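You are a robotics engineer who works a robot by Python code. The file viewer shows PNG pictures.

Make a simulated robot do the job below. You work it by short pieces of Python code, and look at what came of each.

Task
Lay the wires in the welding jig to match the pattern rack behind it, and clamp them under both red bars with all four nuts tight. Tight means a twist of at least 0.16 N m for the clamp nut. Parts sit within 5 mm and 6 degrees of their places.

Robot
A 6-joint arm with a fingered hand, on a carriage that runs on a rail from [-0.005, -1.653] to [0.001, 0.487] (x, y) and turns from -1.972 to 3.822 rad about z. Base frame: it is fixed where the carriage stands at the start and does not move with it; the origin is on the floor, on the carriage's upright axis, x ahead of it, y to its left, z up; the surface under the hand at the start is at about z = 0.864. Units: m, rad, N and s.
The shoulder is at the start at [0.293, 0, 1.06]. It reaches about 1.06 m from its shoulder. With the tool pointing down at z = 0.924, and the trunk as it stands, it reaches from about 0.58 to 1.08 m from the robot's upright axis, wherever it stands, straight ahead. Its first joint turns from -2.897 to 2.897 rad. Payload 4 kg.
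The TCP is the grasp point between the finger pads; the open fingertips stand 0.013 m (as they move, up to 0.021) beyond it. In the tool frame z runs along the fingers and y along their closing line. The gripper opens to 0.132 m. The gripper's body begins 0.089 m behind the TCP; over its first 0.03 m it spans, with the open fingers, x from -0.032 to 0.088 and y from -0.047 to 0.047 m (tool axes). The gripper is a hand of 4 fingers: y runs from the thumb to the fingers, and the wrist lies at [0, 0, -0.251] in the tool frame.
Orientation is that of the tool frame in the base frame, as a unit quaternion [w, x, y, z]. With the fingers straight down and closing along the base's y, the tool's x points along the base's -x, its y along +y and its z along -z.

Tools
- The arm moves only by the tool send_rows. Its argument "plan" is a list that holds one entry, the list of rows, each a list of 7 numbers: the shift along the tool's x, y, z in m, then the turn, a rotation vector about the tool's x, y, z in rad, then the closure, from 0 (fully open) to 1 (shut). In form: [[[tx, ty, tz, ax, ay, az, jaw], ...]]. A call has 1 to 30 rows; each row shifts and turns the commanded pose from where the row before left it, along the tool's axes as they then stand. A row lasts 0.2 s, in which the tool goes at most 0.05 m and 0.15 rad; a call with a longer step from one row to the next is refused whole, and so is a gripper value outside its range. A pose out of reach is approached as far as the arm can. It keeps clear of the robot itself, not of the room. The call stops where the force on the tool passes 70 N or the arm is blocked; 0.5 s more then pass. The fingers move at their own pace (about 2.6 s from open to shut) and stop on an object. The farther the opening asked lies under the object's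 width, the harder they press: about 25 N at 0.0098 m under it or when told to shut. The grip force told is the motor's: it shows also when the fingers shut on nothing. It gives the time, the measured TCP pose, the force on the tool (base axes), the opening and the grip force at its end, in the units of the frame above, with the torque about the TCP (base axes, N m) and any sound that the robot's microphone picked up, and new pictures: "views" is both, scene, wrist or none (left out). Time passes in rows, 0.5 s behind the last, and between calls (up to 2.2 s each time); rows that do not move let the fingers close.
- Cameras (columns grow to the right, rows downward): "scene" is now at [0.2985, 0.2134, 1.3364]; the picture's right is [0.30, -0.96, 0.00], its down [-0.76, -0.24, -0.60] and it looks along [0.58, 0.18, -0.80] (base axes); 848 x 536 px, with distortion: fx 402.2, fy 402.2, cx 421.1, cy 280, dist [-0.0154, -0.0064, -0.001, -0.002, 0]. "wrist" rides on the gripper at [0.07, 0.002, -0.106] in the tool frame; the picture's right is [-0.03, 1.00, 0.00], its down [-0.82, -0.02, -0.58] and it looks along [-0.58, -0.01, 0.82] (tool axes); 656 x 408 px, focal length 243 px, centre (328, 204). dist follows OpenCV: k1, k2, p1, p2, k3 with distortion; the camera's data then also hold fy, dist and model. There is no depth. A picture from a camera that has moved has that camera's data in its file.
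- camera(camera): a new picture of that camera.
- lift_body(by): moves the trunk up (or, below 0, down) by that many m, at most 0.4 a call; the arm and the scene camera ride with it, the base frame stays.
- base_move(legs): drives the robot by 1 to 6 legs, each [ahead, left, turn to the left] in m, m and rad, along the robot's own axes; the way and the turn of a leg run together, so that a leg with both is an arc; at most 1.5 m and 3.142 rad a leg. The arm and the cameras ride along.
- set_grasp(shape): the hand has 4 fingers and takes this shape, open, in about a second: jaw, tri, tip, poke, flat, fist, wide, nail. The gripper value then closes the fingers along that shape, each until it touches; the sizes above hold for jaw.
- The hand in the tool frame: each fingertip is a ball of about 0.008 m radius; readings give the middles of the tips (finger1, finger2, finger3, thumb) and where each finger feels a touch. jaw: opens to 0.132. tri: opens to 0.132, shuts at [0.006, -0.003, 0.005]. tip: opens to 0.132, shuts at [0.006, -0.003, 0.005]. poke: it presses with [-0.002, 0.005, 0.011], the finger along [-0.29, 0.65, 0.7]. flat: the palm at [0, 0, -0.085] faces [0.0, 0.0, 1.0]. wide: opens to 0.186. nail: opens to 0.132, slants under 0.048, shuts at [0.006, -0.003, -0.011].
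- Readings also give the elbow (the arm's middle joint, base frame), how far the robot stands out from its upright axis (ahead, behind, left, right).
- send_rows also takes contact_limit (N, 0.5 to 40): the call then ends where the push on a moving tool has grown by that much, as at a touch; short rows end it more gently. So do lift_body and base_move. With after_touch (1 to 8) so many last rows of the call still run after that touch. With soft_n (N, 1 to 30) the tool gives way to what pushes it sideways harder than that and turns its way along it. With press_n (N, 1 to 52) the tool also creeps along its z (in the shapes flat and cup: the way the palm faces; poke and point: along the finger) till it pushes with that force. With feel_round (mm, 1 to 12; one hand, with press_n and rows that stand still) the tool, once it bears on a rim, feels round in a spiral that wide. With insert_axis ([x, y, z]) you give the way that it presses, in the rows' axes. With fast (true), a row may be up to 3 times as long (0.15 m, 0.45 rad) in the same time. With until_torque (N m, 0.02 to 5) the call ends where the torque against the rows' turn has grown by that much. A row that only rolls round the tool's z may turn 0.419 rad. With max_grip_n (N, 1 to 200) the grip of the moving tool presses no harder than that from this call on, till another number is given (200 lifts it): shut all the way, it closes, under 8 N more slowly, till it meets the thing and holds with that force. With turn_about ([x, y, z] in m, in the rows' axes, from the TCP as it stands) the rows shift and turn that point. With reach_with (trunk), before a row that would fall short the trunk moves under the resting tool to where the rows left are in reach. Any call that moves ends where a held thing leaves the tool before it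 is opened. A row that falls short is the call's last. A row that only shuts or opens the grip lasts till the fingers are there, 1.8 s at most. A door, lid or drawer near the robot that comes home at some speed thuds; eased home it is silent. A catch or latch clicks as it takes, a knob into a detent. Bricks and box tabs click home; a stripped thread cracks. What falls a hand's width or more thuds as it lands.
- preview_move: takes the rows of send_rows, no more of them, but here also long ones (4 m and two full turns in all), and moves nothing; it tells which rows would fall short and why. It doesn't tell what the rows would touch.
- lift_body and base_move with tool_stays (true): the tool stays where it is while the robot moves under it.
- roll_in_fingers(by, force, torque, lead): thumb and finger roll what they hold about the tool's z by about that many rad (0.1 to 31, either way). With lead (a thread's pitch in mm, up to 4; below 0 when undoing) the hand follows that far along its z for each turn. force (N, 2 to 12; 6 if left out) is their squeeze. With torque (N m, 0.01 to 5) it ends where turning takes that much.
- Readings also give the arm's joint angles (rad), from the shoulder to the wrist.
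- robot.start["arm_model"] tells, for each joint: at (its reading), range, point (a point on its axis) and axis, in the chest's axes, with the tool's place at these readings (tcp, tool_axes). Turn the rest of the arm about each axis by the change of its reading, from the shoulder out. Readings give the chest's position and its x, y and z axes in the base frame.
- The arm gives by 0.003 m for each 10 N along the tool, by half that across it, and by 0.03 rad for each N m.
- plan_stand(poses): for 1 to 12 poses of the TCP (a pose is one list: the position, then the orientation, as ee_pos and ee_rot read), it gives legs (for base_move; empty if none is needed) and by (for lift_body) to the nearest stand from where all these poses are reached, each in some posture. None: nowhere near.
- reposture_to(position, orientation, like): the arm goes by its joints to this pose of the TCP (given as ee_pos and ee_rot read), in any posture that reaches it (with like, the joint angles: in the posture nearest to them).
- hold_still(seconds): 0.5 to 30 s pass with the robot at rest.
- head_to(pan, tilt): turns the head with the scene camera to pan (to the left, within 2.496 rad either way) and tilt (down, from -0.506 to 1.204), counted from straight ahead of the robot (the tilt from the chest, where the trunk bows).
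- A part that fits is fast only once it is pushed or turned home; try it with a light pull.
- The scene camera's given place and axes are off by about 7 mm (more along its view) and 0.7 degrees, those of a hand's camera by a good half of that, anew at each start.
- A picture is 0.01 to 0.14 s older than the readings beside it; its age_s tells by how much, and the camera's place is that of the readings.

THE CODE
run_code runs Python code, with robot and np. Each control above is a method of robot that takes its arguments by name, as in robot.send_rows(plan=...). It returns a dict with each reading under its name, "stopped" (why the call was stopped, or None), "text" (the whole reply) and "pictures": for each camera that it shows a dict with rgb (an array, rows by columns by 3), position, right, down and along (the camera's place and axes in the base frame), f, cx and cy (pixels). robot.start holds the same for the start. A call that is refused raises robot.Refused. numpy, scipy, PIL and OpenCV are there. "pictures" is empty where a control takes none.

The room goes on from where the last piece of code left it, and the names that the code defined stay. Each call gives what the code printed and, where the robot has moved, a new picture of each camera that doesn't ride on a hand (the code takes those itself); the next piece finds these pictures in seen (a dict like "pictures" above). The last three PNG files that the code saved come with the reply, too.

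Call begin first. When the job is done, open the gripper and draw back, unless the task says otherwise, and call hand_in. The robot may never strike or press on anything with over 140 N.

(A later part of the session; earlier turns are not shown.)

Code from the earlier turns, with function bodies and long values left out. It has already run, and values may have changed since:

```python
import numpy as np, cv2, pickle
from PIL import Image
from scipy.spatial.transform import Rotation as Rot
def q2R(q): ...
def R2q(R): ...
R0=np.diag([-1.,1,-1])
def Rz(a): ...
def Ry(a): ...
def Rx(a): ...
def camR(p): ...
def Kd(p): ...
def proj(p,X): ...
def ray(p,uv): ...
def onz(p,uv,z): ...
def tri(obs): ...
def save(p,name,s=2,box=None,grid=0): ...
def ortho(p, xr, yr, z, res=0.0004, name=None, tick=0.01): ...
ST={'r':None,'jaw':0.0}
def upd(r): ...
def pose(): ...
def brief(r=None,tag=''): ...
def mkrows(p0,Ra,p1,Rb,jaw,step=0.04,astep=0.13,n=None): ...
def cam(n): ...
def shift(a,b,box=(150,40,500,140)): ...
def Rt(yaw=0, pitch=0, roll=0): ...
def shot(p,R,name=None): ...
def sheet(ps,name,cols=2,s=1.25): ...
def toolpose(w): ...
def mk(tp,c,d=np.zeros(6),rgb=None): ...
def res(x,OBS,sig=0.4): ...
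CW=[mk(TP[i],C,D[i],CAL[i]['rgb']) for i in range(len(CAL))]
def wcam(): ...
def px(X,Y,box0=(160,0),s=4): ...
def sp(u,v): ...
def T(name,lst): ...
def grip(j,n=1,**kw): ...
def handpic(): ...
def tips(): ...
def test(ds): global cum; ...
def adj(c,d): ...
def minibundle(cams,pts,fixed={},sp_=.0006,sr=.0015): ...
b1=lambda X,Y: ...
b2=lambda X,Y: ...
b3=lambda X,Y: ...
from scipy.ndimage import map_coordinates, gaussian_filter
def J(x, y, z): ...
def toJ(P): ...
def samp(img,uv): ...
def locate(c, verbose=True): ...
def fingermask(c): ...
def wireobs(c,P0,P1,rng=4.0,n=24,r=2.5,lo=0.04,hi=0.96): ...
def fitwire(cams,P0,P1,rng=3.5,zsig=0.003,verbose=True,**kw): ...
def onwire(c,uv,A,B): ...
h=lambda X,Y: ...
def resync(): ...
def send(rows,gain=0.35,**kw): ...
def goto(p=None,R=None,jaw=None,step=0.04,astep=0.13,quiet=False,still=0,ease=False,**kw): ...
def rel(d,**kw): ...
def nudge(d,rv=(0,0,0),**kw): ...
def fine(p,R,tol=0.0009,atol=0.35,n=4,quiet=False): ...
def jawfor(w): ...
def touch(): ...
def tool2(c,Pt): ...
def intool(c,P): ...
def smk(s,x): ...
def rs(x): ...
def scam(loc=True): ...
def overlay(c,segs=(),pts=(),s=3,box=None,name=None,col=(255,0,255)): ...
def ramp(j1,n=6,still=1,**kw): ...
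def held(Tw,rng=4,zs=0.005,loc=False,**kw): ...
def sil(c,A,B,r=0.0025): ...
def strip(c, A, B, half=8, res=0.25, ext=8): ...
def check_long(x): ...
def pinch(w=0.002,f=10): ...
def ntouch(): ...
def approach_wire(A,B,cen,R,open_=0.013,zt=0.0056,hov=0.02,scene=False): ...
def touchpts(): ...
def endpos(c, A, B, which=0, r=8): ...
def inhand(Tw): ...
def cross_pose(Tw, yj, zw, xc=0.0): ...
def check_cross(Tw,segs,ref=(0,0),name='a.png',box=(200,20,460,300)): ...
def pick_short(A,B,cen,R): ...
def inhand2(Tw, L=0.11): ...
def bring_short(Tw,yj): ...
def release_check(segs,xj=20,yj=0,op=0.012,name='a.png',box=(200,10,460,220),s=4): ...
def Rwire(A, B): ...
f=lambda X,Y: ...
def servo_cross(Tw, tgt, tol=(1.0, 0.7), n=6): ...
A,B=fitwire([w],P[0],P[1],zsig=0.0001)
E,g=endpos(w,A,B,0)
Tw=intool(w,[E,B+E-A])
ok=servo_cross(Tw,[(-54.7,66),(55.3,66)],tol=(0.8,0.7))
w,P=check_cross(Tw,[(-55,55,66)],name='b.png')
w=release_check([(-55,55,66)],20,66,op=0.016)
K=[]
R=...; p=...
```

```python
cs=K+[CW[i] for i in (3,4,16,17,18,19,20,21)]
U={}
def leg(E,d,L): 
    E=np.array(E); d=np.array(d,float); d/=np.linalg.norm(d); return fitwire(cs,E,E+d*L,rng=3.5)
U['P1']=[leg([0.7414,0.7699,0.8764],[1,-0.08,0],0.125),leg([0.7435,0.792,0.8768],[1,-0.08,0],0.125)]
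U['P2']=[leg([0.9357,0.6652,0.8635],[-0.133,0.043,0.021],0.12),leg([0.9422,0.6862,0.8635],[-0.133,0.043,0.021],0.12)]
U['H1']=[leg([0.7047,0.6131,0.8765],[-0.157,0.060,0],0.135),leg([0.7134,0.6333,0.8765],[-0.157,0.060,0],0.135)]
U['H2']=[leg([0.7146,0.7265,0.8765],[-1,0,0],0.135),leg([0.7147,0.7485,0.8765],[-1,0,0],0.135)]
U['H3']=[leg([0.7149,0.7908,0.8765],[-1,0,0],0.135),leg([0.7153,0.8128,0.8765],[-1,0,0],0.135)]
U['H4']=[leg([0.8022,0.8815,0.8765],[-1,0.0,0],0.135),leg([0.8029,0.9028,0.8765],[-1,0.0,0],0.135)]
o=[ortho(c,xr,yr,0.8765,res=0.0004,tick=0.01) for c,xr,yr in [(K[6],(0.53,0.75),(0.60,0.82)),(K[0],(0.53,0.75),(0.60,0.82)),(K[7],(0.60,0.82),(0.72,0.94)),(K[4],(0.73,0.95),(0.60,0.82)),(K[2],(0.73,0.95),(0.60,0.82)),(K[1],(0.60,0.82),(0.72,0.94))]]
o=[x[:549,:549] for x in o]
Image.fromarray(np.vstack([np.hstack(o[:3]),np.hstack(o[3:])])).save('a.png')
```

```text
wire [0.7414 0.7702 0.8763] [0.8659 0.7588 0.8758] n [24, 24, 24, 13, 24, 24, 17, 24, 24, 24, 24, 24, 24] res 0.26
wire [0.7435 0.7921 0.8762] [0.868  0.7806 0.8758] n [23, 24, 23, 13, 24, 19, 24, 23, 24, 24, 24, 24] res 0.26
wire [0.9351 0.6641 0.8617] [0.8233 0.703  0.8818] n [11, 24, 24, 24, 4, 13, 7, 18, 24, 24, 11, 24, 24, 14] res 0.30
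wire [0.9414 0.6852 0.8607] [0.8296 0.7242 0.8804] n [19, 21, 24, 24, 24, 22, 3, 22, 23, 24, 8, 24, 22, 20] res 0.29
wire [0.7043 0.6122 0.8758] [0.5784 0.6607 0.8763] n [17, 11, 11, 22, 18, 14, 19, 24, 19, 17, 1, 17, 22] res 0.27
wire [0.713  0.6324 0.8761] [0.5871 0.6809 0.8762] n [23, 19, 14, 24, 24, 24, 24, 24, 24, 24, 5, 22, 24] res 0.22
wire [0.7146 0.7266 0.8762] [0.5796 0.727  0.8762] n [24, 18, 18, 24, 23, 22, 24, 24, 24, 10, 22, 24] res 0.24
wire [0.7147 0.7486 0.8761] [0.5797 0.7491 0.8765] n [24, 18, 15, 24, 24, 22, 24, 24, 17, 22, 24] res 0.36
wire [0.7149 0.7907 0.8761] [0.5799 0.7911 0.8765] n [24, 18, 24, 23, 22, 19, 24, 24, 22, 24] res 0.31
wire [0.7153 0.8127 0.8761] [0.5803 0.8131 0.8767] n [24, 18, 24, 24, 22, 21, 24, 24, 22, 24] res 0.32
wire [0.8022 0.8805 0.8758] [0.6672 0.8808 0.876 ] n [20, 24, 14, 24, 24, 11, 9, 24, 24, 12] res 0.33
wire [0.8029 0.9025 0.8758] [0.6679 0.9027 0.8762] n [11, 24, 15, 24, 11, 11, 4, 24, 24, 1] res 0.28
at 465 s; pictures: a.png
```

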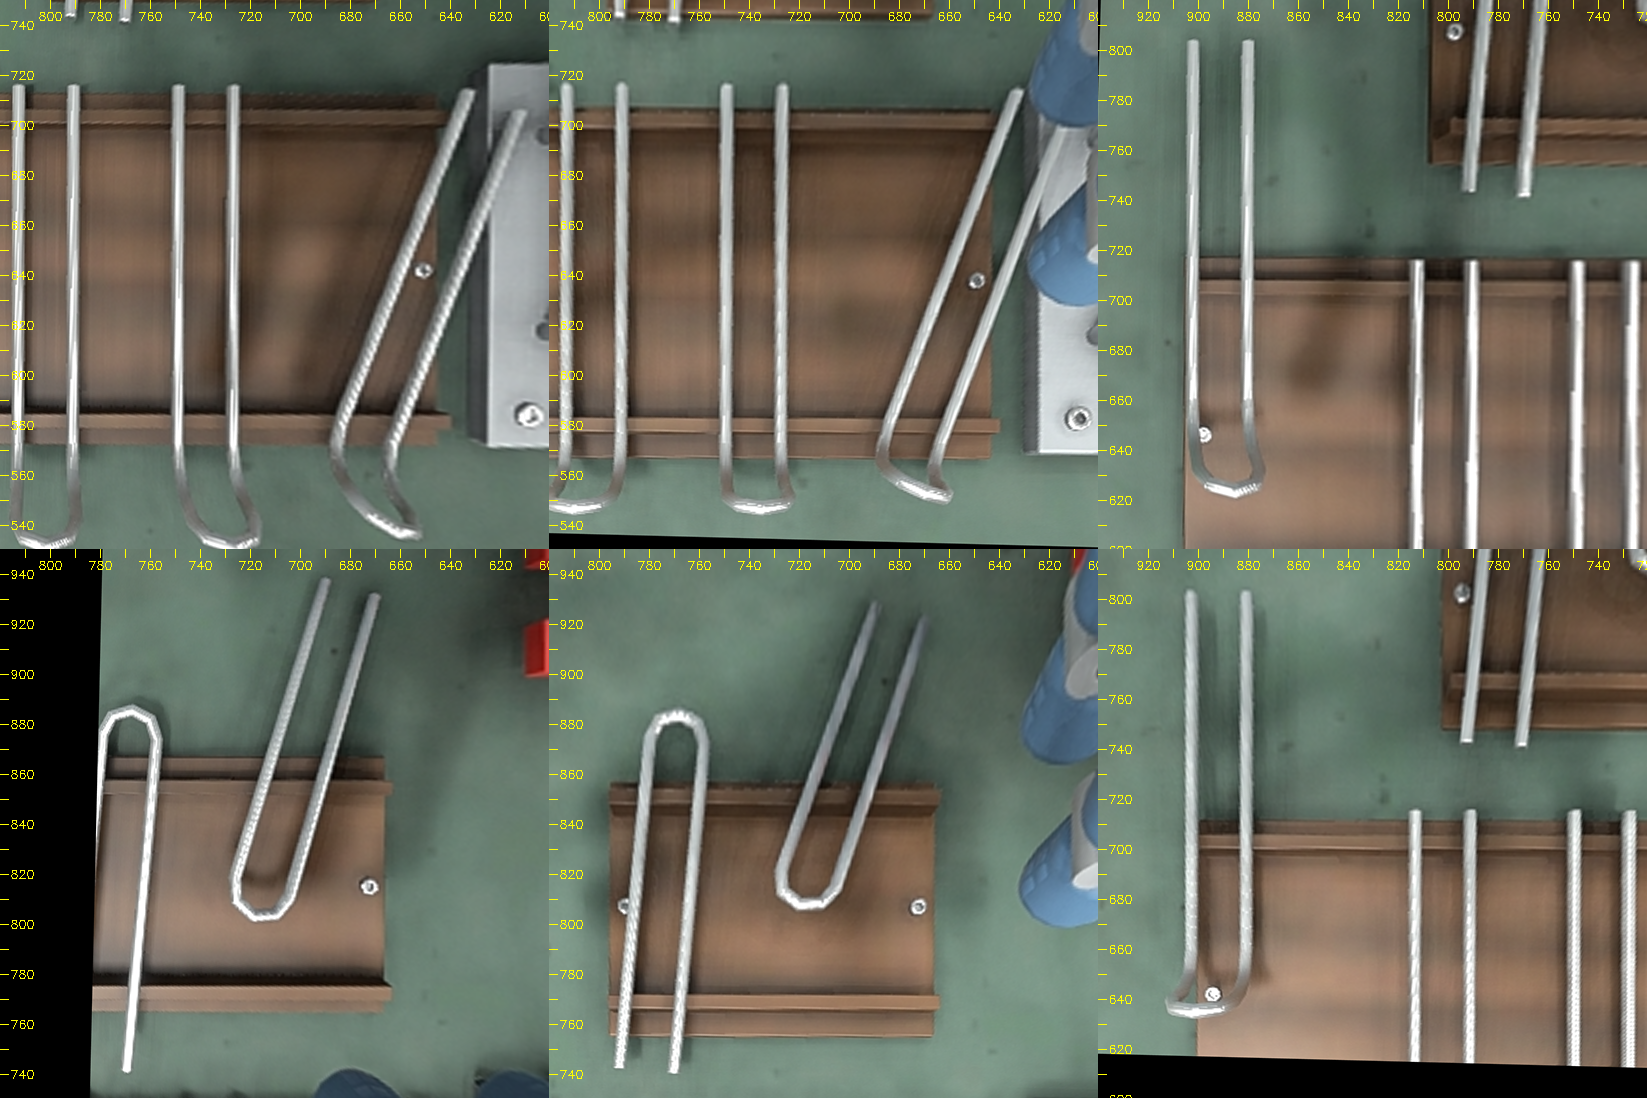

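```python
def uframe(legs):
    (E0,L0),(E1,L1)=legs; E=(E0+E1)/2; a=(L0+L1)/2-E; a/=np.linalg.norm(a); return E,a   # a: from the ends to the loop
def fitlegs(cams,legs,zsig=0.0001,rng=3.5):
    return [fitwire(cams,A,B,zsig=zsig,rng=rng,verbose=False) for A,B in legs]
def legs_tool(w,legs): return np.array([intool(w,l) for l in legs])
def approach_U(legs,cen,R,open_=0.037,zt=0.0050,hov=0.022,high=0.085):
    cen=np.array(cen,float); zx=R[:,2]
    goto(cen+[0,0,high],R,jaw=jawfor(open_),ease=True,quiet=True,still=2)
    while abs(ST['r']['gripper_width']-open_)>0.004: grip(jawfor(open_),1)
    goto(cen-zx*(zt+hov),R,ease=True,quiet=True); fine(cen-zx*(zt+hov),R,quiet=True)
    def meas(tag):
        w=wcam(); T=legs_tool(w,fitlegs([w],legs)); m=T.mean(0); mid=m[0]+(m[1]-m[0])*(0-m[0,0])/(m[1,0]-m[0,0])
        print(tag,np.round(T*1e3,1).tolist(),'mid',np.round(mid*1e3,1),touch()); return T,mid,w
    T,mid,w=meas('hover')
    if abs(mid[1])>0.003: print('OFF'); return None,w
    r=goto(cen-zx*zt,R,step=0.005,contact_limit=4,quiet=True)
    if r['stopped']: return None,wcam()
    fine(cen-zx*zt,R,tol=0.0007,n=4,quiet=True)
    for i in range(5):
        T,mid,w=meas('at'); e=np.array([0,mid[1],mid[2]-zt])
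        if abs(e[1])<0.0011 and abs(e[2])<0.0007: break
        nudge(pose()[1]@e*0.8,quiet=True)
    return T,w
def pinch_U(f=4):
    grip(jawfor(0.031),1,max_grip_n=3); print(tips(),touch())
    grip(1.0,4,max_grip_n=f); brief(); print(tips(),touch())
goto([0.66,0.80,0.99],Rt(-45),jaw=0.5,quiet=True)
E,a=uframe(U['H2']); E=E+[0.001,0,0]; R=Rwire(E+a,E); cen=E+a*0.102; print(cen,np.degrees(Rot.from_matrix(R@R0.T).as_rotvec()))
T,w=approach_U(U['H2'],cen,R); save(w,'a.png',2)
```

```text
[0.6137 0.7379 0.8763] [ 0.0002  0.0966 -0.1902]
hover [[[-101.4, -10.8, 27.3], [33.6, -9.8, 27.9]], [[-101.6, 11.2, 27.4], [33.4, 12.0, 27.5]]] mid [ 0.   0.9 27.6] []
at [[[-102.4, -10.1, 4.2], [32.6, -9.6, 4.6]], [[-102.4, 11.8, 4.3], [32.6, 12.0, 4.3]]] mid [0.  1.1 4.4] []
at [[[-101.3, -10.7, 3.7], [33.7, -10.8, 4.0]], [[-101.3, 11.1, 3.8], [33.7, 10.8, 3.7]]] mid [0.  0.1 3.8] []
at [[[-100.3, -11.1, 5.5], [34.7, -11.1, 5.9]], [[-100.3, 10.9, 5.6], [34.7, 10.6, 5.5]]] mid [ 0.  -0.2  5.7] []
at 476 s; pictures: scene, a.png
```

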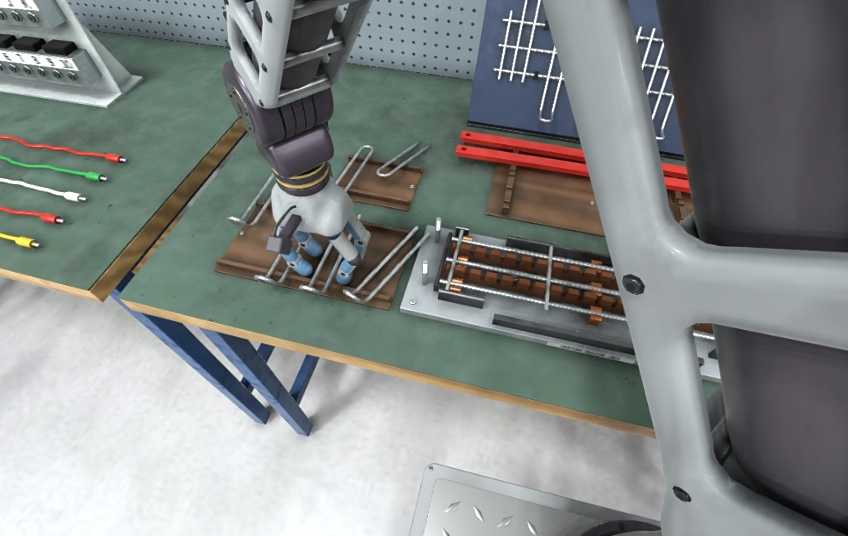

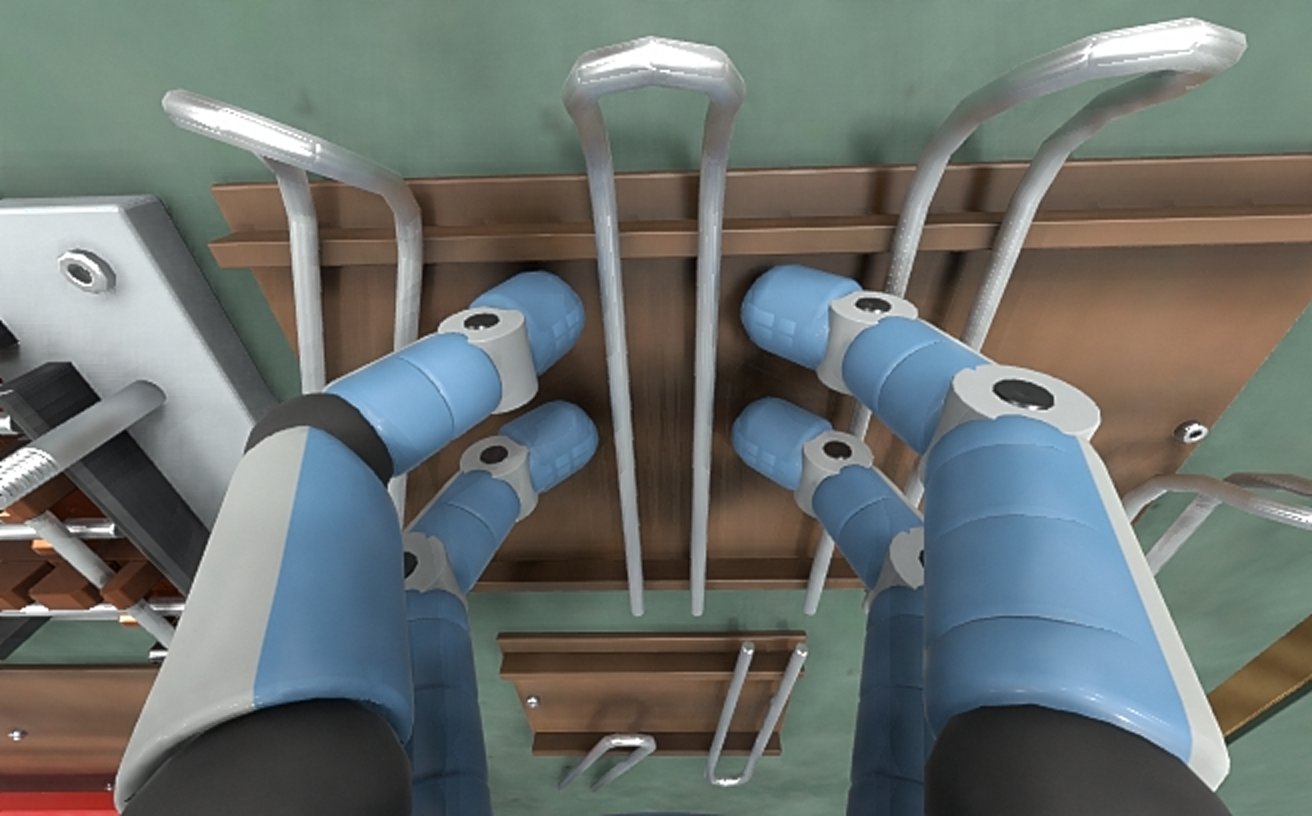

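```python
wpre=w
pinch_U(4)
if ntouch()==4:
    rel([0,0,0.006],step=0.003); print(touch())
    upd(robot.hold_still(seconds=3)); print(tips(),touch())
w=wcam(); Image.fromarray(np.hstack([save(wpre,None,3,(220,0,440,330)),save(w,None,3,(220,0,440,330))])).save('a.png')
```

```text
gapA 29.0 gapB 32.1 midA 0.0 midB -0.5 z [4.4 5.  4.8 4.9] []
 pos [0.6146 0.7397 0.8813] rv [ 0.   0.1 -0.2] F [-0.9, -0.7, -0.2] T [0.0, -0.03, 0.04] w 0.023 g 3.9 stop None
gapA 23.1 gapB 23.3 midA 0.6 midB 0.3 z [5.  5.5 6.5 4.8] ['touch: [[0.0186, 0.0145, 0.0058], [-0.0182, 0.0146, 0.0047], [-0.0176, -0.0134, 0.0051], [0.0187, -0.0129, 0.0047]]']
 pos [0.6133 0.7391 0.8889] rv [ 0.   0.1 -0.2] F [-1.0, 0.1, 0.0] T [0.04, -0.01, -0.04] w 0.023 g 4.2 stop None
['touch: [[0.0182, 0.0143, 0.0048], [-0.0181, 0.0142, 0.0045], [-0.0178, -0.0128, 0.0059], [0.018, -0.0137, 0.0055]]']
gapA 23.1 gapB 23.3 midA 0.6 midB 0.3 z [5.  5.5 6.5 4.8] ['touch: [[0.018, 0.014, 0.0051], [-0.0177, 0.0148, 0.0044], [-0.018, -0.0128, 0.0055], [0.0179, -0.0124, 0.0046]]']
at 482 s; pictures: scene, a.png
```

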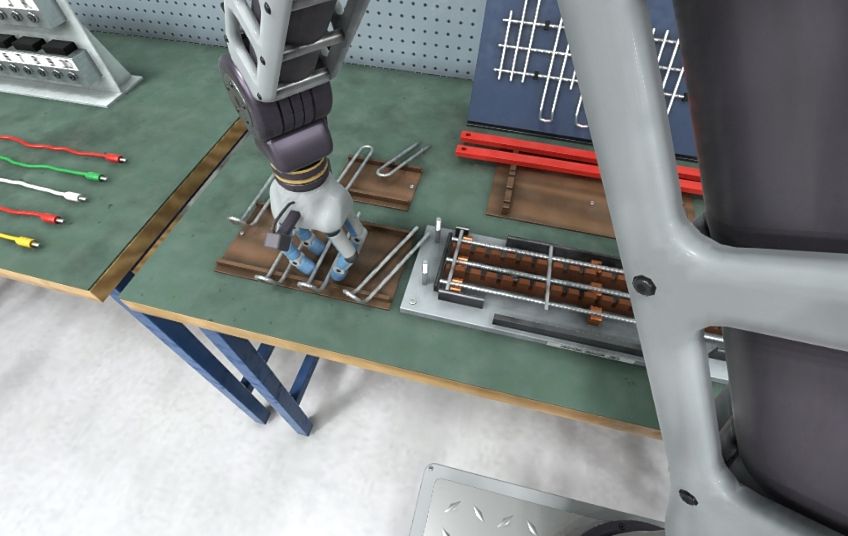

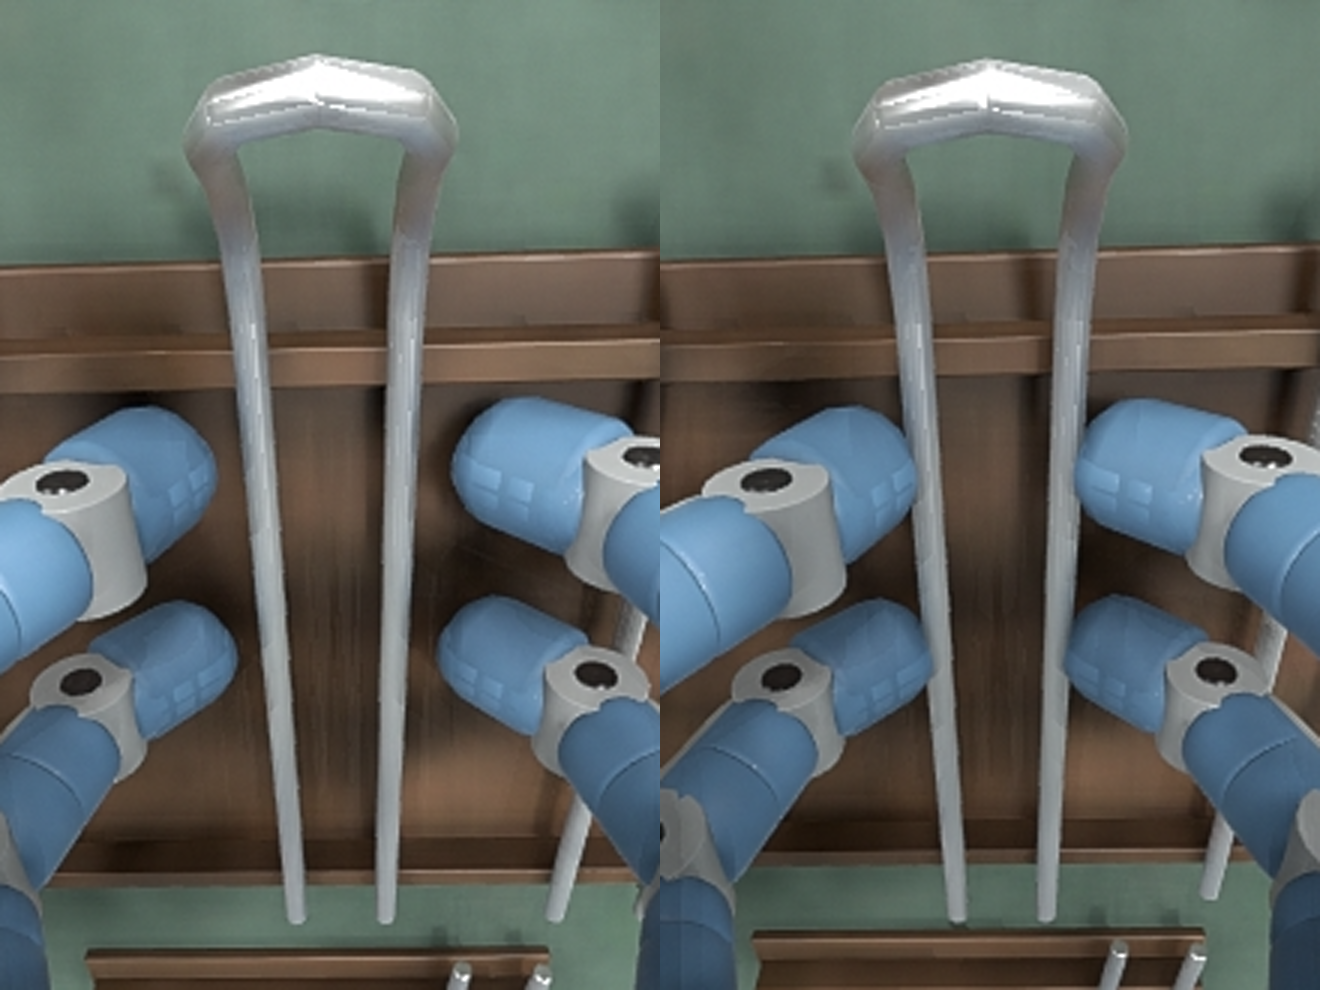

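```python
def hook_inhand(T):
    w=wcam(); tp=[t for t in touchpts() if t]; z=np.mean([t[2] for t in tp]) if len(tp)==4 else 0.005
    T=np.array(T); T[:,:,2]=z
    T=legs_tool(w,fitlegs([w],[tool2(w,l) for l in T]))
    m=T.mean(0); a=(m[1]-m[0])/np.linalg.norm(m[1]-m[0])
    ap=m[0]+a*0.170+[0,0,-0.028]; P=tool2(w,[ap-a*0.02,ap])
    im=w['rgb'].astype(np.float32); f=gaussian_filter(im[...,0]-im[...,1]+0.3*im[...,2],0.5)
    ts=np.arange(-4,6,0.1); d=(P[1]-P[0])/0.02; pr=samp(gaussian_filter(im[...,2],0.5),proj(w,P[1]+d*ts[:,None]*1e-3)); g=pr[:-6]-pr[6:]
    j=np.where(g>0.6*g.max())[0]; j=j[j>j.max()-8]; s=(ts[j+3]*g[j]).sum()/g[j].sum()
    m=m+a*s*1e-3; Tw=np.array([m[0]+a*0.11,m[0]])
    print('hook in hand',np.round(Tw*1e3,1).tolist(),'shift %.1f'%s,'sep',np.round((T[1]-T[0])[:,1]*1e3,1)); return Tw,w
rel([0,0,0.07],step=0.012,ease=True,quiet=True); print(touch())
Tw,w=hook_inhand(T)
upd(robot.head_to(pan=-0.25,tilt=0.95))
def bring_U(Tw,yj,zw=0.9045,xc=0.0,dx=0.0):
    p,R=cross_pose(Tw,yj,zw,xc)
    goto(p+[0,0,0.045],R,step=0.03,ease=True,quiet=True); print(touch())
    goto(p+[0,0,0.006],R,step=0.01,ease=True,quiet=True)
    r=goto(p,R,step=0.003,contact_limit=3); print(touch())
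    return servo_cross(Tw,[(xc-55,yj),(xc+55,yj)],tol=(0.8,0.7))
ok=bring_U(Tw,-99)
def show_hook(yj,name='b.png'):
    w=locate(wcam()); z=tool2(w,Tw)[:,2].mean()
    overlay(w,sil(w,J(-85,yj-11,z),J(55,yj-11,z))+sil(w,J(-85,yj+11,z),J(55,yj+11,z))+[(J(-115,yj-5,z+.028),J(-115,yj+5,z+.028))],[],3.5,(200,0,460,330),name)
show_hook(-99); print(ok,touch())
```

```text
['touch: [[0.018, 0.0142, 0.0053], [-0.0184, 0.0132, 0.0044], [-0.0183, -0.0128, 0.0059], [0.0181, -0.0133, 0.005]]']
hook in hand [[8.2, 0.5, 5.1], [-101.8, 0.1, 5.1]] shift -1.5 sep [21.7 21.7]
['touch: [[0.0176, 0.0141, 0.006], [-0.0181, 0.0142, 0.0048], [-0.0176, -0.013, 0.0049], [0.0177, -0.0125, 0.0062]]']
 pos [0.6094 0.2657 0.9118] rv [-0.2 -0.1  0.2] F [-0.1, 0.6, -1.3] T [0.0, -0.02, 0.0] w 0.0227 g 4.2 stop None
['touch: [[0.0183, 0.0144, 0.0056], [-0.0179, 0.014, 0.0052], [-0.0183, -0.0134, 0.0052], [0.0188, -0.0129, 0.0058]]']
locate failed 4
err [[-0.1, -0.2], [-0.1, -0.4]] z [906.  906.2]
locate failed 4
True ['touch: [[0.0183, 0.0144, 0.0056], [-0.0179, 0.014, 0.0052], [-0.0183, -0.0134, 0.0052], [0.0188, -0.0129, 0.0058]]']
at 494 s; pictures: scene, b.png
```

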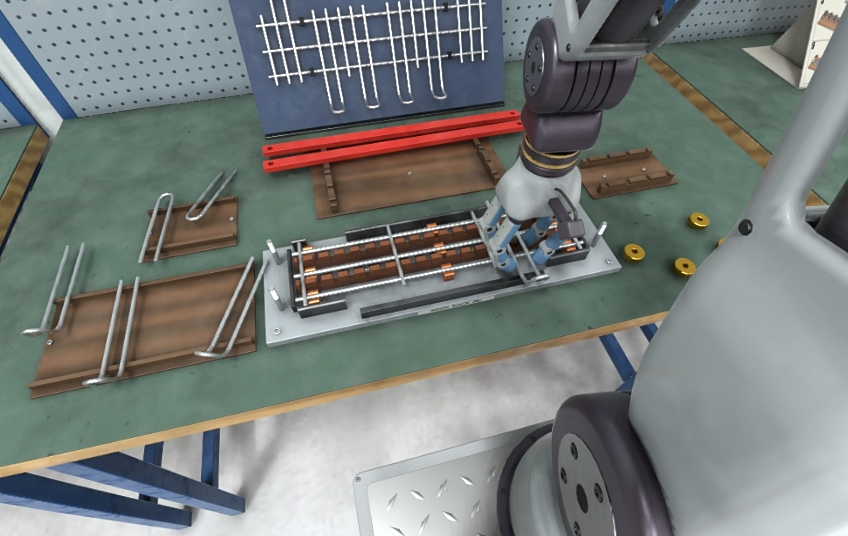

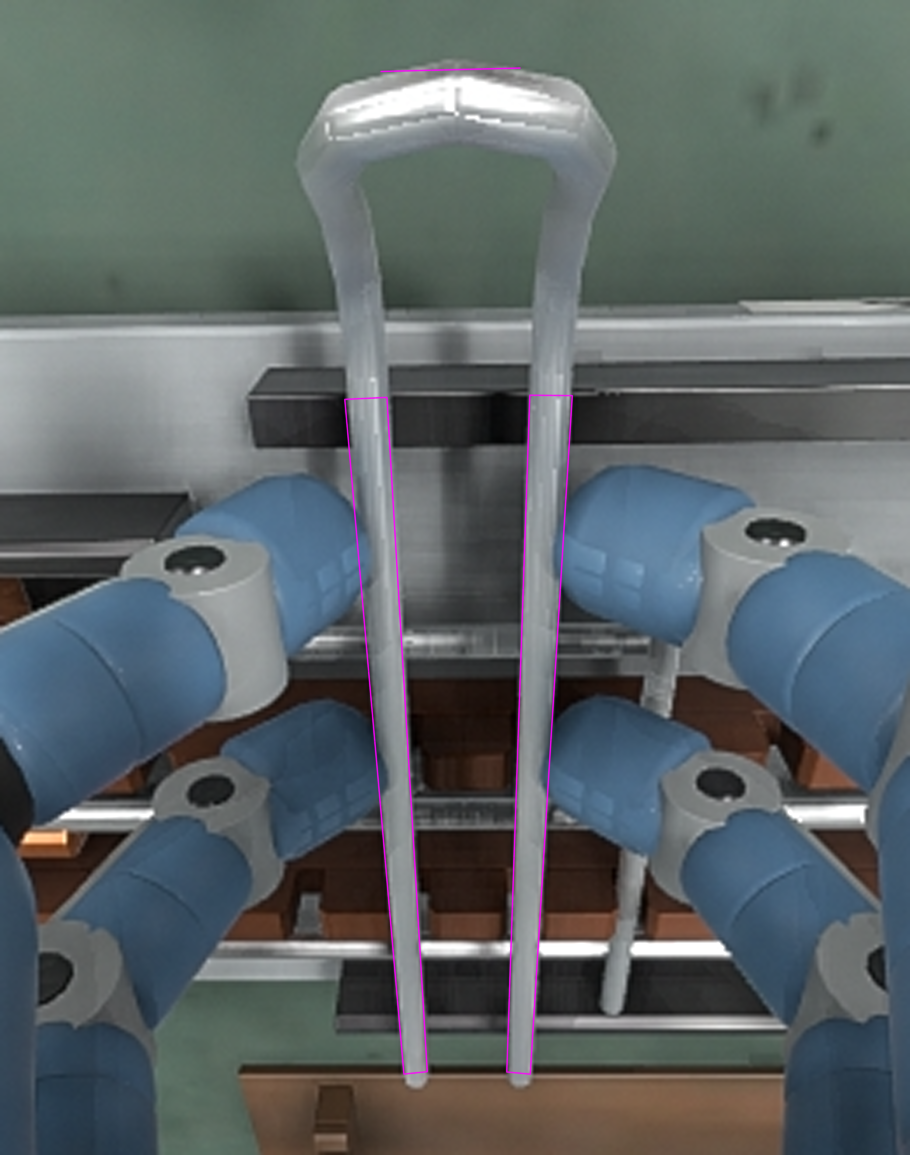

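```python
def release_hook(yj,name='a.png'):
    grip(jawfor(0.036),2); print(tips(),touch())
    rel([0,0,0.045],quiet=True)
    goto(J(-15,yj,0.975),Rt(0),jaw=0.4,still=3,quiet=True)
    w=locate(wcam()); z=.889
    overlay(w,sil(w,J(-85,yj-11,z),J(55,yj-11,z))+sil(w,J(-85,yj+11,z),J(55,yj+11,z)),[],4,(190,0,470,230),name); return w
w=release_hook(-99)
```

```text
gapA 36.4 gapB 35.6 midA -0.2 midB 0.8 z [4.5 5.1 6.  6.1] []
locate n 153 d [ 0.95 -1.07  1.3 ] [0.01 0.01 0.07] rms mm 0.17
at 497 s; pictures: scene, a.png
```

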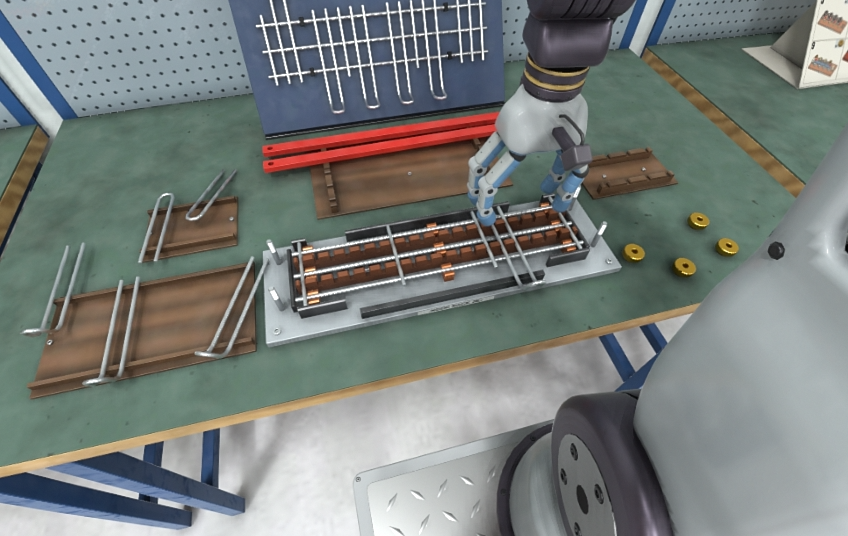

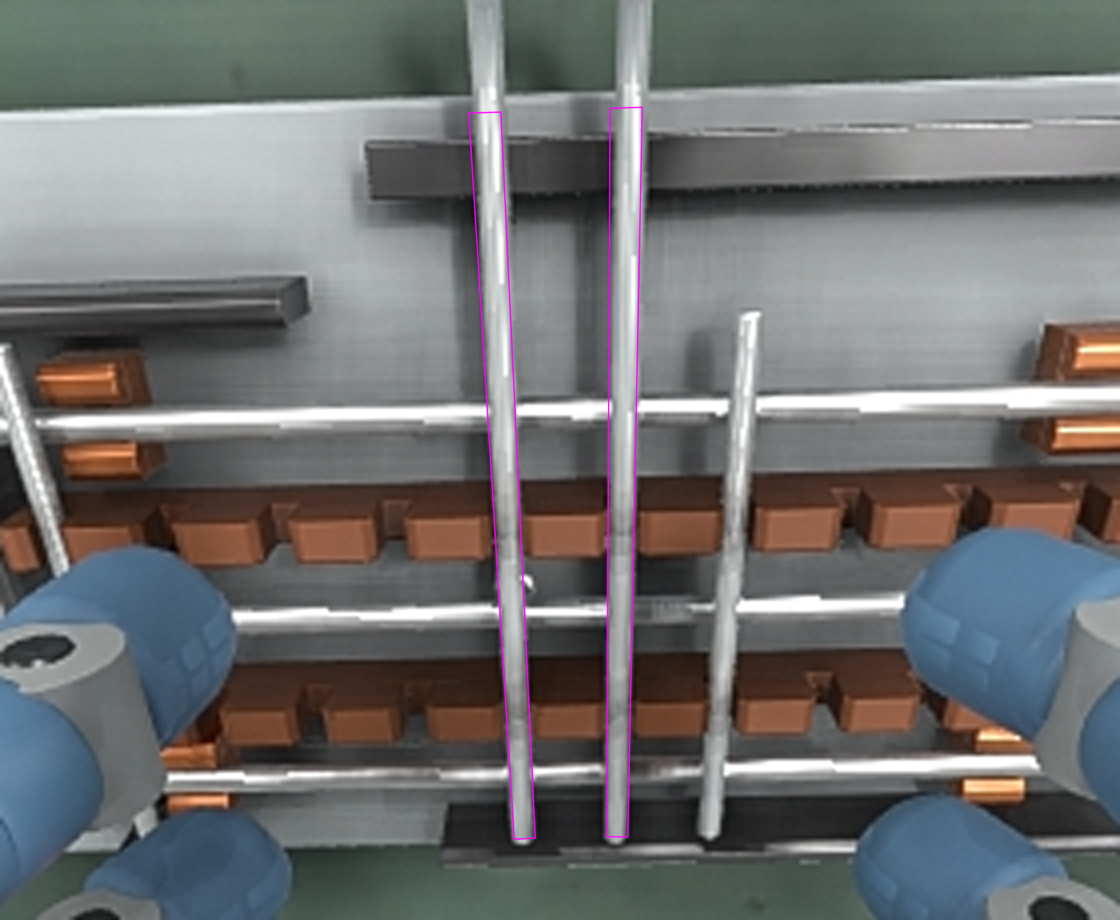

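```python
upd(robot.head_to(pan=0.1,tilt=0.95))
E,a=uframe(U['H3']); E=E+[0.001,0,0]; R=Rwire(E+a,E); cen=E+a*0.102
T,w=approach_U(U['H3'],cen,R)
assert T is not None
pinch_U(4)
assert ntouch()==4
rel([0,0,0.006],step=0.003,quiet=True); rel([0,0,0.07],step=0.012,ease=True,quiet=True); print(touch())
Tw,w=hook_inhand(T)
upd(robot.head_to(pan=-0.2,tilt=0.95))
ok=bring_U(Tw,-33); show_hook(-33); print(ok,touch())
```

```text
hover [[[-102.8, -11.5, 27.6], [32.2, -11.4, 27.7]], [[-103.1, 10.6, 27.6], [31.9, 10.4, 27.5]]] mid [ 0.  -0.5 27.6] []
at [[[-100.8, -9.1, 5.6], [34.2, -9.0, 5.6]], [[-101.1, 13.1, 5.6], [33.9, 12.7, 5.4]]] mid [0.  1.9 5.5] []
at [[[-102.0, -10.0, 4.1], [33.0, -9.9, 4.0]], [[-102.3, 12.1, 4.1], [32.7, 11.8, 3.9]]] mid [0. 1. 4.] []
at [[[-101.6, -10.9, 4.8], [33.4, -10.8, 4.7]], [[-101.9, 11.1, 4.8], [33.1, 10.8, 4.6]]] mid [0.  0.  4.7] []
gapA 30.4 gapB 30.2 midA -0.2 midB -0.5 z [5.2 4.9 5.5 4.2] []
 pos [0.6141 0.8027 0.8812] rv [ 0.   0.1 -0.2] F [0.0, 0.4, -0.6] T [0.02, -0.04, 0.0] w 0.0236 g 4.3 stop None
gapA 22.3 gapB 22.6 midA 0.3 midB 0.7 z [5.2 5.  4.3 5.2] ['touch: [[0.0178, 0.0138, 0.0049], [-0.018, 0.0142, 0.005], [-0.0183, -0.0127, 0.0047], [0.0199, -0.013, 0.0052]]']
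['touch: [[0.0184, 0.0138, 0.0053], [-0.0179, 0.014, 0.0059], [-0.0178, -0.0129, 0.005], [0.0191, -0.0129, 0.0054]]']
hook in hand [[8.0, 0.9, 5.4], [-102.0, -0.1, 5.4]] shift -0.2 sep [22.  21.8]
['touch: [[0.0182, 0.0141, 0.0046], [-0.0175, 0.0141, 0.0058], [-0.0173, -0.0131, 0.0053], [0.0199, -0.0133, 0.0046]]']
 pos [0.6086 0.3305 0.9102] rv [ 0.  -0.2  0.8] F [-0.1, 0.5, 0.2] T [0.0, -0.05, -0.01] w 0.0236 g 3.9 stop stopped in row 2: the force on the tool changed by as much as was asked; the commanded pose now lies on the row's line, as far along as the tool got
['touch: [[0.0186, 0.0144, 0.0052], [-0.0185, 0.0132, 0.0051], [-0.0195, -0.0138, 0.0074], [0.0186, -0.0138, 0.0056]]']
locate failed 7
err [[0.2, 1.2], [0.2, 0.3]] z [904.8 905.2]
locate failed 7
err [[0.3, -0.3], [0.3, 0.2]] z [905.1 905.6]
locate failed 7
True ['touch: [[0.0172, 0.0137, 0.0049], [-0.0189, 0.0149, 0.0062], [-0.0185, -0.0141, 0.0056], [0.019, -0.0139, 0.0047]]']
at 526 s; pictures: scene, b.png
```

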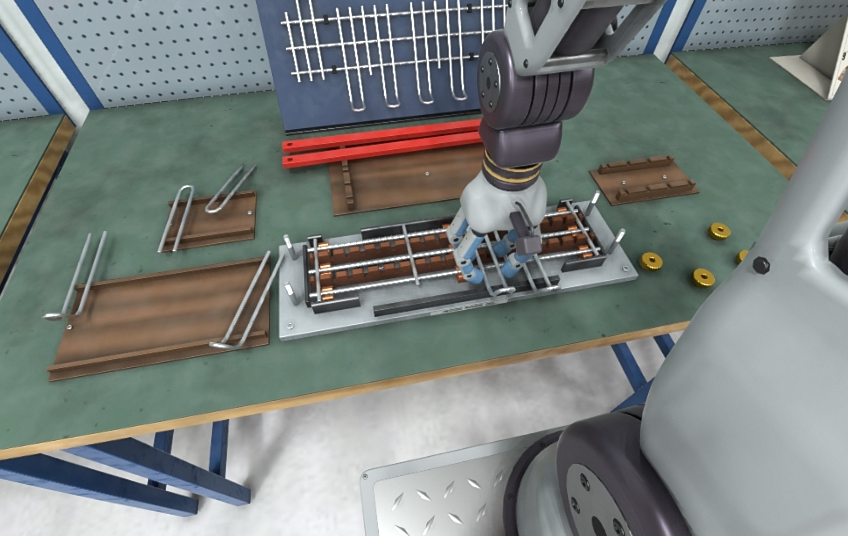

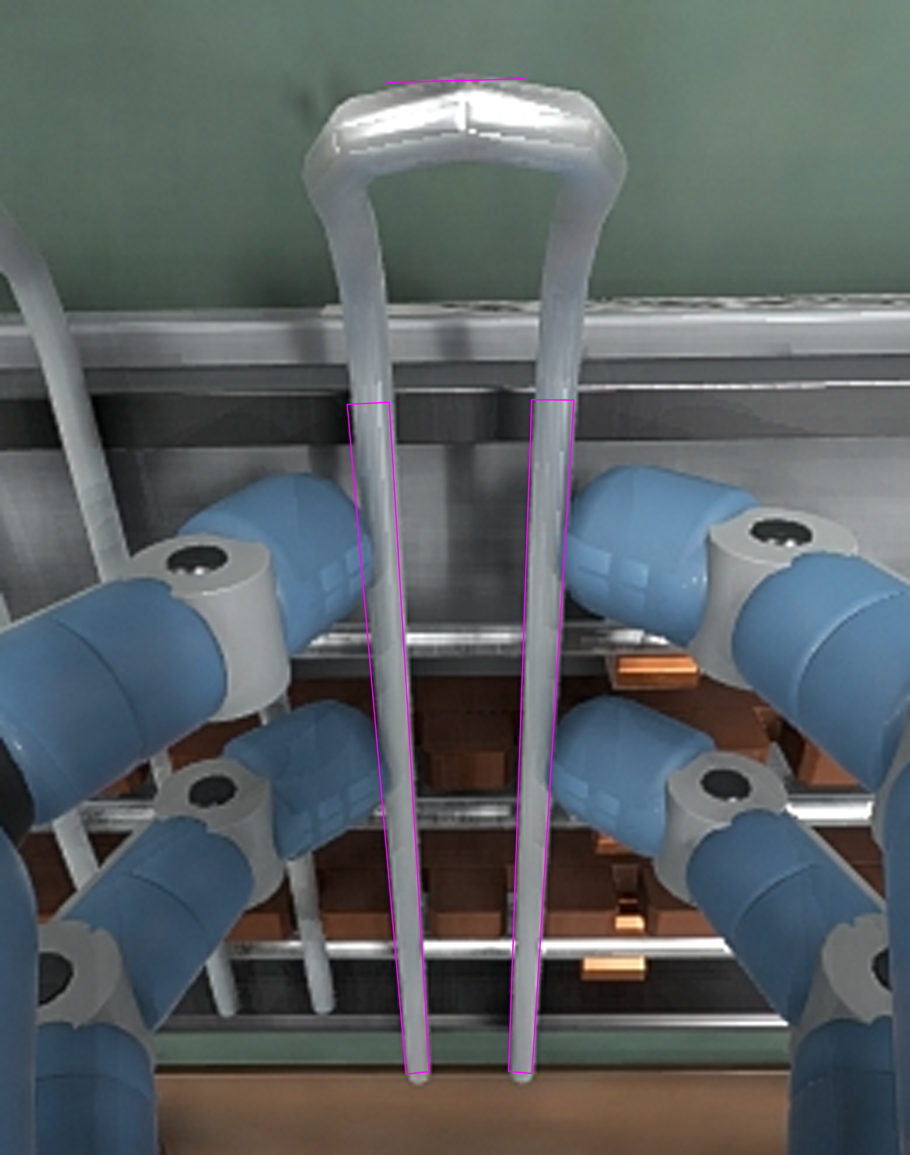

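```python
w=release_hook(-33)
upd(robot.head_to(pan=0.3,tilt=0.95))
E,a=uframe(U['H4']); E=E+[0.001,0,0]; R=Rwire(E+a,E); cen=E+a*0.1005; print(cen)
T,w=approach_U(U['H4'],cen,R); save(w,'b.png',1.5)
```

```text
gapA 37.3 gapB 35.0 midA -0.2 midB 0.7 z [5.4 5.4 5.2 5.5] ['touch: [-, -, [-0.0216, -0.0251, 0.0139], -]']
locate n 185 d [ 0.41 -0.71  0.06] [-0.01  0.02 -0.03] rms mm 0.17
[0.7031 0.8917 0.876 ]
hover [[[-97.8, -8.9, 26.5], [37.2, -9.1, 26.9]], [[-98.4, 13.2, 26.4], [36.6, 12.6, 26.7]]] mid [ 0.   1.8 26.7] []
at [[[-99.3, -10.9, 5.6], [35.7, -9.9, 4.8]], [[-100.1, 11.1, 5.5], [34.9, 11.8, 4.7]]] mid [0.  0.7 4.9] []
at 542 s; pictures: scene, a.png, b.png
```

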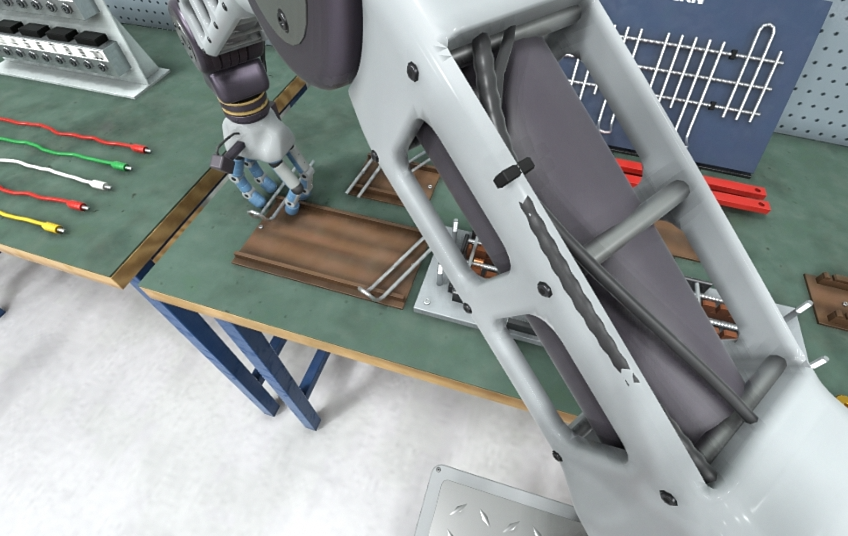

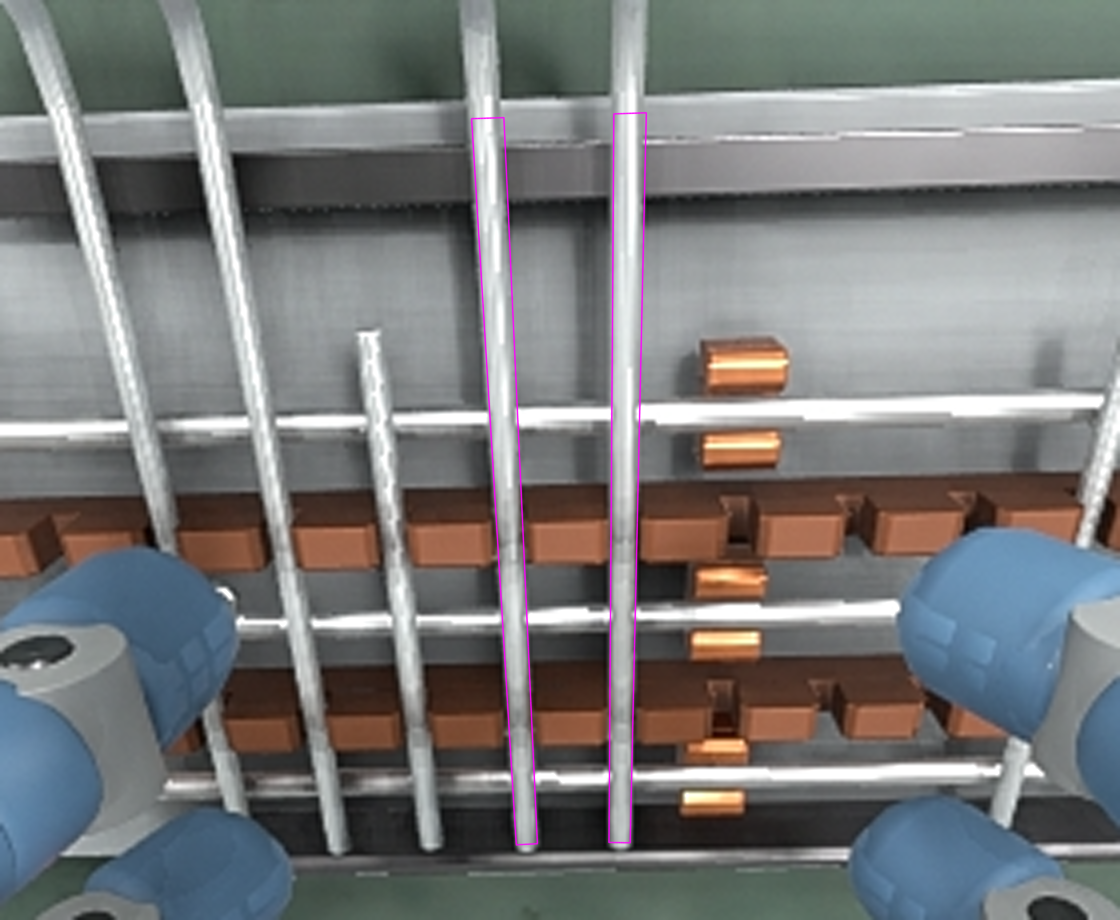

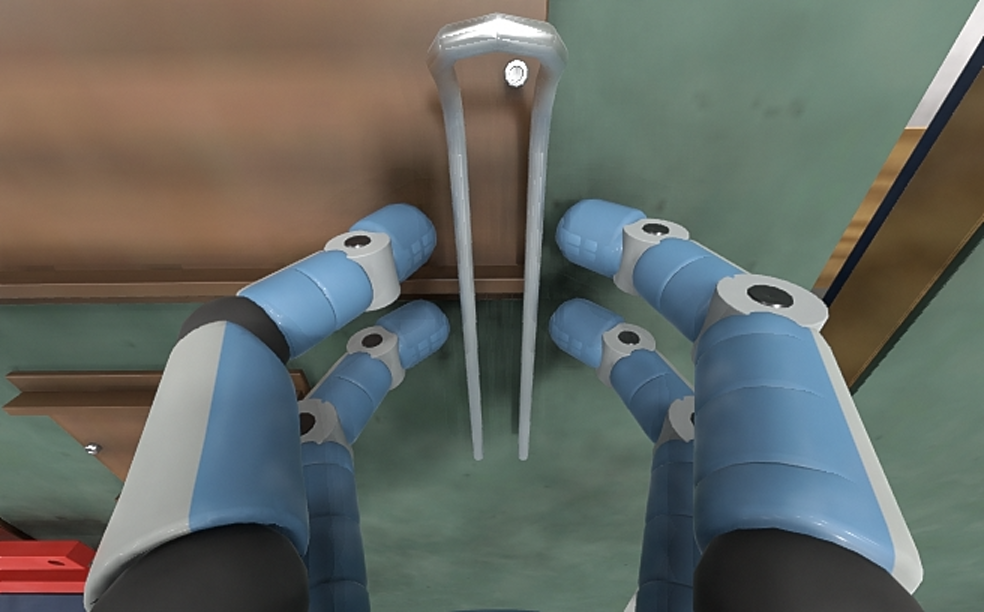

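```python
pinch_U(4)
assert ntouch()==4
rel([0,0,0.006],step=0.003,quiet=True); rel([0,0,0.07],step=0.012,ease=True,quiet=True); print(touch())
Tw,w=hook_inhand(T)
upd(robot.head_to(pan=-0.1,tilt=0.95))
ok=bring_U(Tw,33,zw=0.9055); show_hook(33); print(ok,touch())
```

```text
gapA 29.1 gapB 27.4 midA -0.9 midB -0.2 z [5.1 4.5 5.  5.1] []
 pos [0.7028 0.8928 0.8813] rv [ 0.  -0.2  0.2] F [0.5, 0.0, -0.4] T [-0.02, 0.02, -0.02] w 0.0247 g 4.7 stop None
gapA 22.8 gapB 22.8 midA 0.8 midB 0.7 z [5.1 5.4 4.7 5.3] ['touch: [[0.0177, 0.0137, 0.0038], [-0.0184, 0.0144, 0.0039], [-0.0179, -0.0128, 0.0042], [0.0188, -0.0124, 0.0038]]']
['touch: [[0.0176, 0.0141, 0.0041], [-0.0177, 0.014, 0.0039], [-0.0177, -0.0129, 0.0039], [0.0187, -0.0133, 0.0032]]']
hook in hand [[10.4, 0.5, 3.8], [-99.6, 0.3, 3.8]] shift 0.1 sep [21.9 21.5]
['touch: [[0.0185, 0.0137, 0.0033], [-0.0177, 0.0137, 0.0041], [-0.0182, -0.0129, 0.0041], [0.0194, -0.0134, 0.0036]]']
 pos [0.6124 0.3982 0.911 ] rv [ 0.1 -0.3 -0.1] F [-0.4, -0.3, 0.0] T [-0.05, -0.01, 0.01] w 0.0251 g 4.2 stop stopped in row 3: the force on the tool changed by as much as was asked; the commanded pose now lies on the row's line, as far along as the tool got
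['touch: [[0.0169, 0.0145, 0.0044], [-0.0182, 0.0136, 0.0041], [-0.019, -0.0143, 0.0063], [0.018, -0.0136, 0.004]]']
locate failed 11
err [[-1.0, 0.2], [-1.0, 0.3]] z [906.7 907.3]
locate failed 5
err [[0.2, 0.3], [0.2, -0.1]] z [906.9 906.6]
locate failed 5
True ['touch: [[0.0181, 0.0142, 0.0042], [-0.0178, 0.0141, 0.004], [-0.019, -0.0152, 0.0074], [0.0187, -0.0133, 0.0044]]']
at 558 s; pictures: scene, b.png
```

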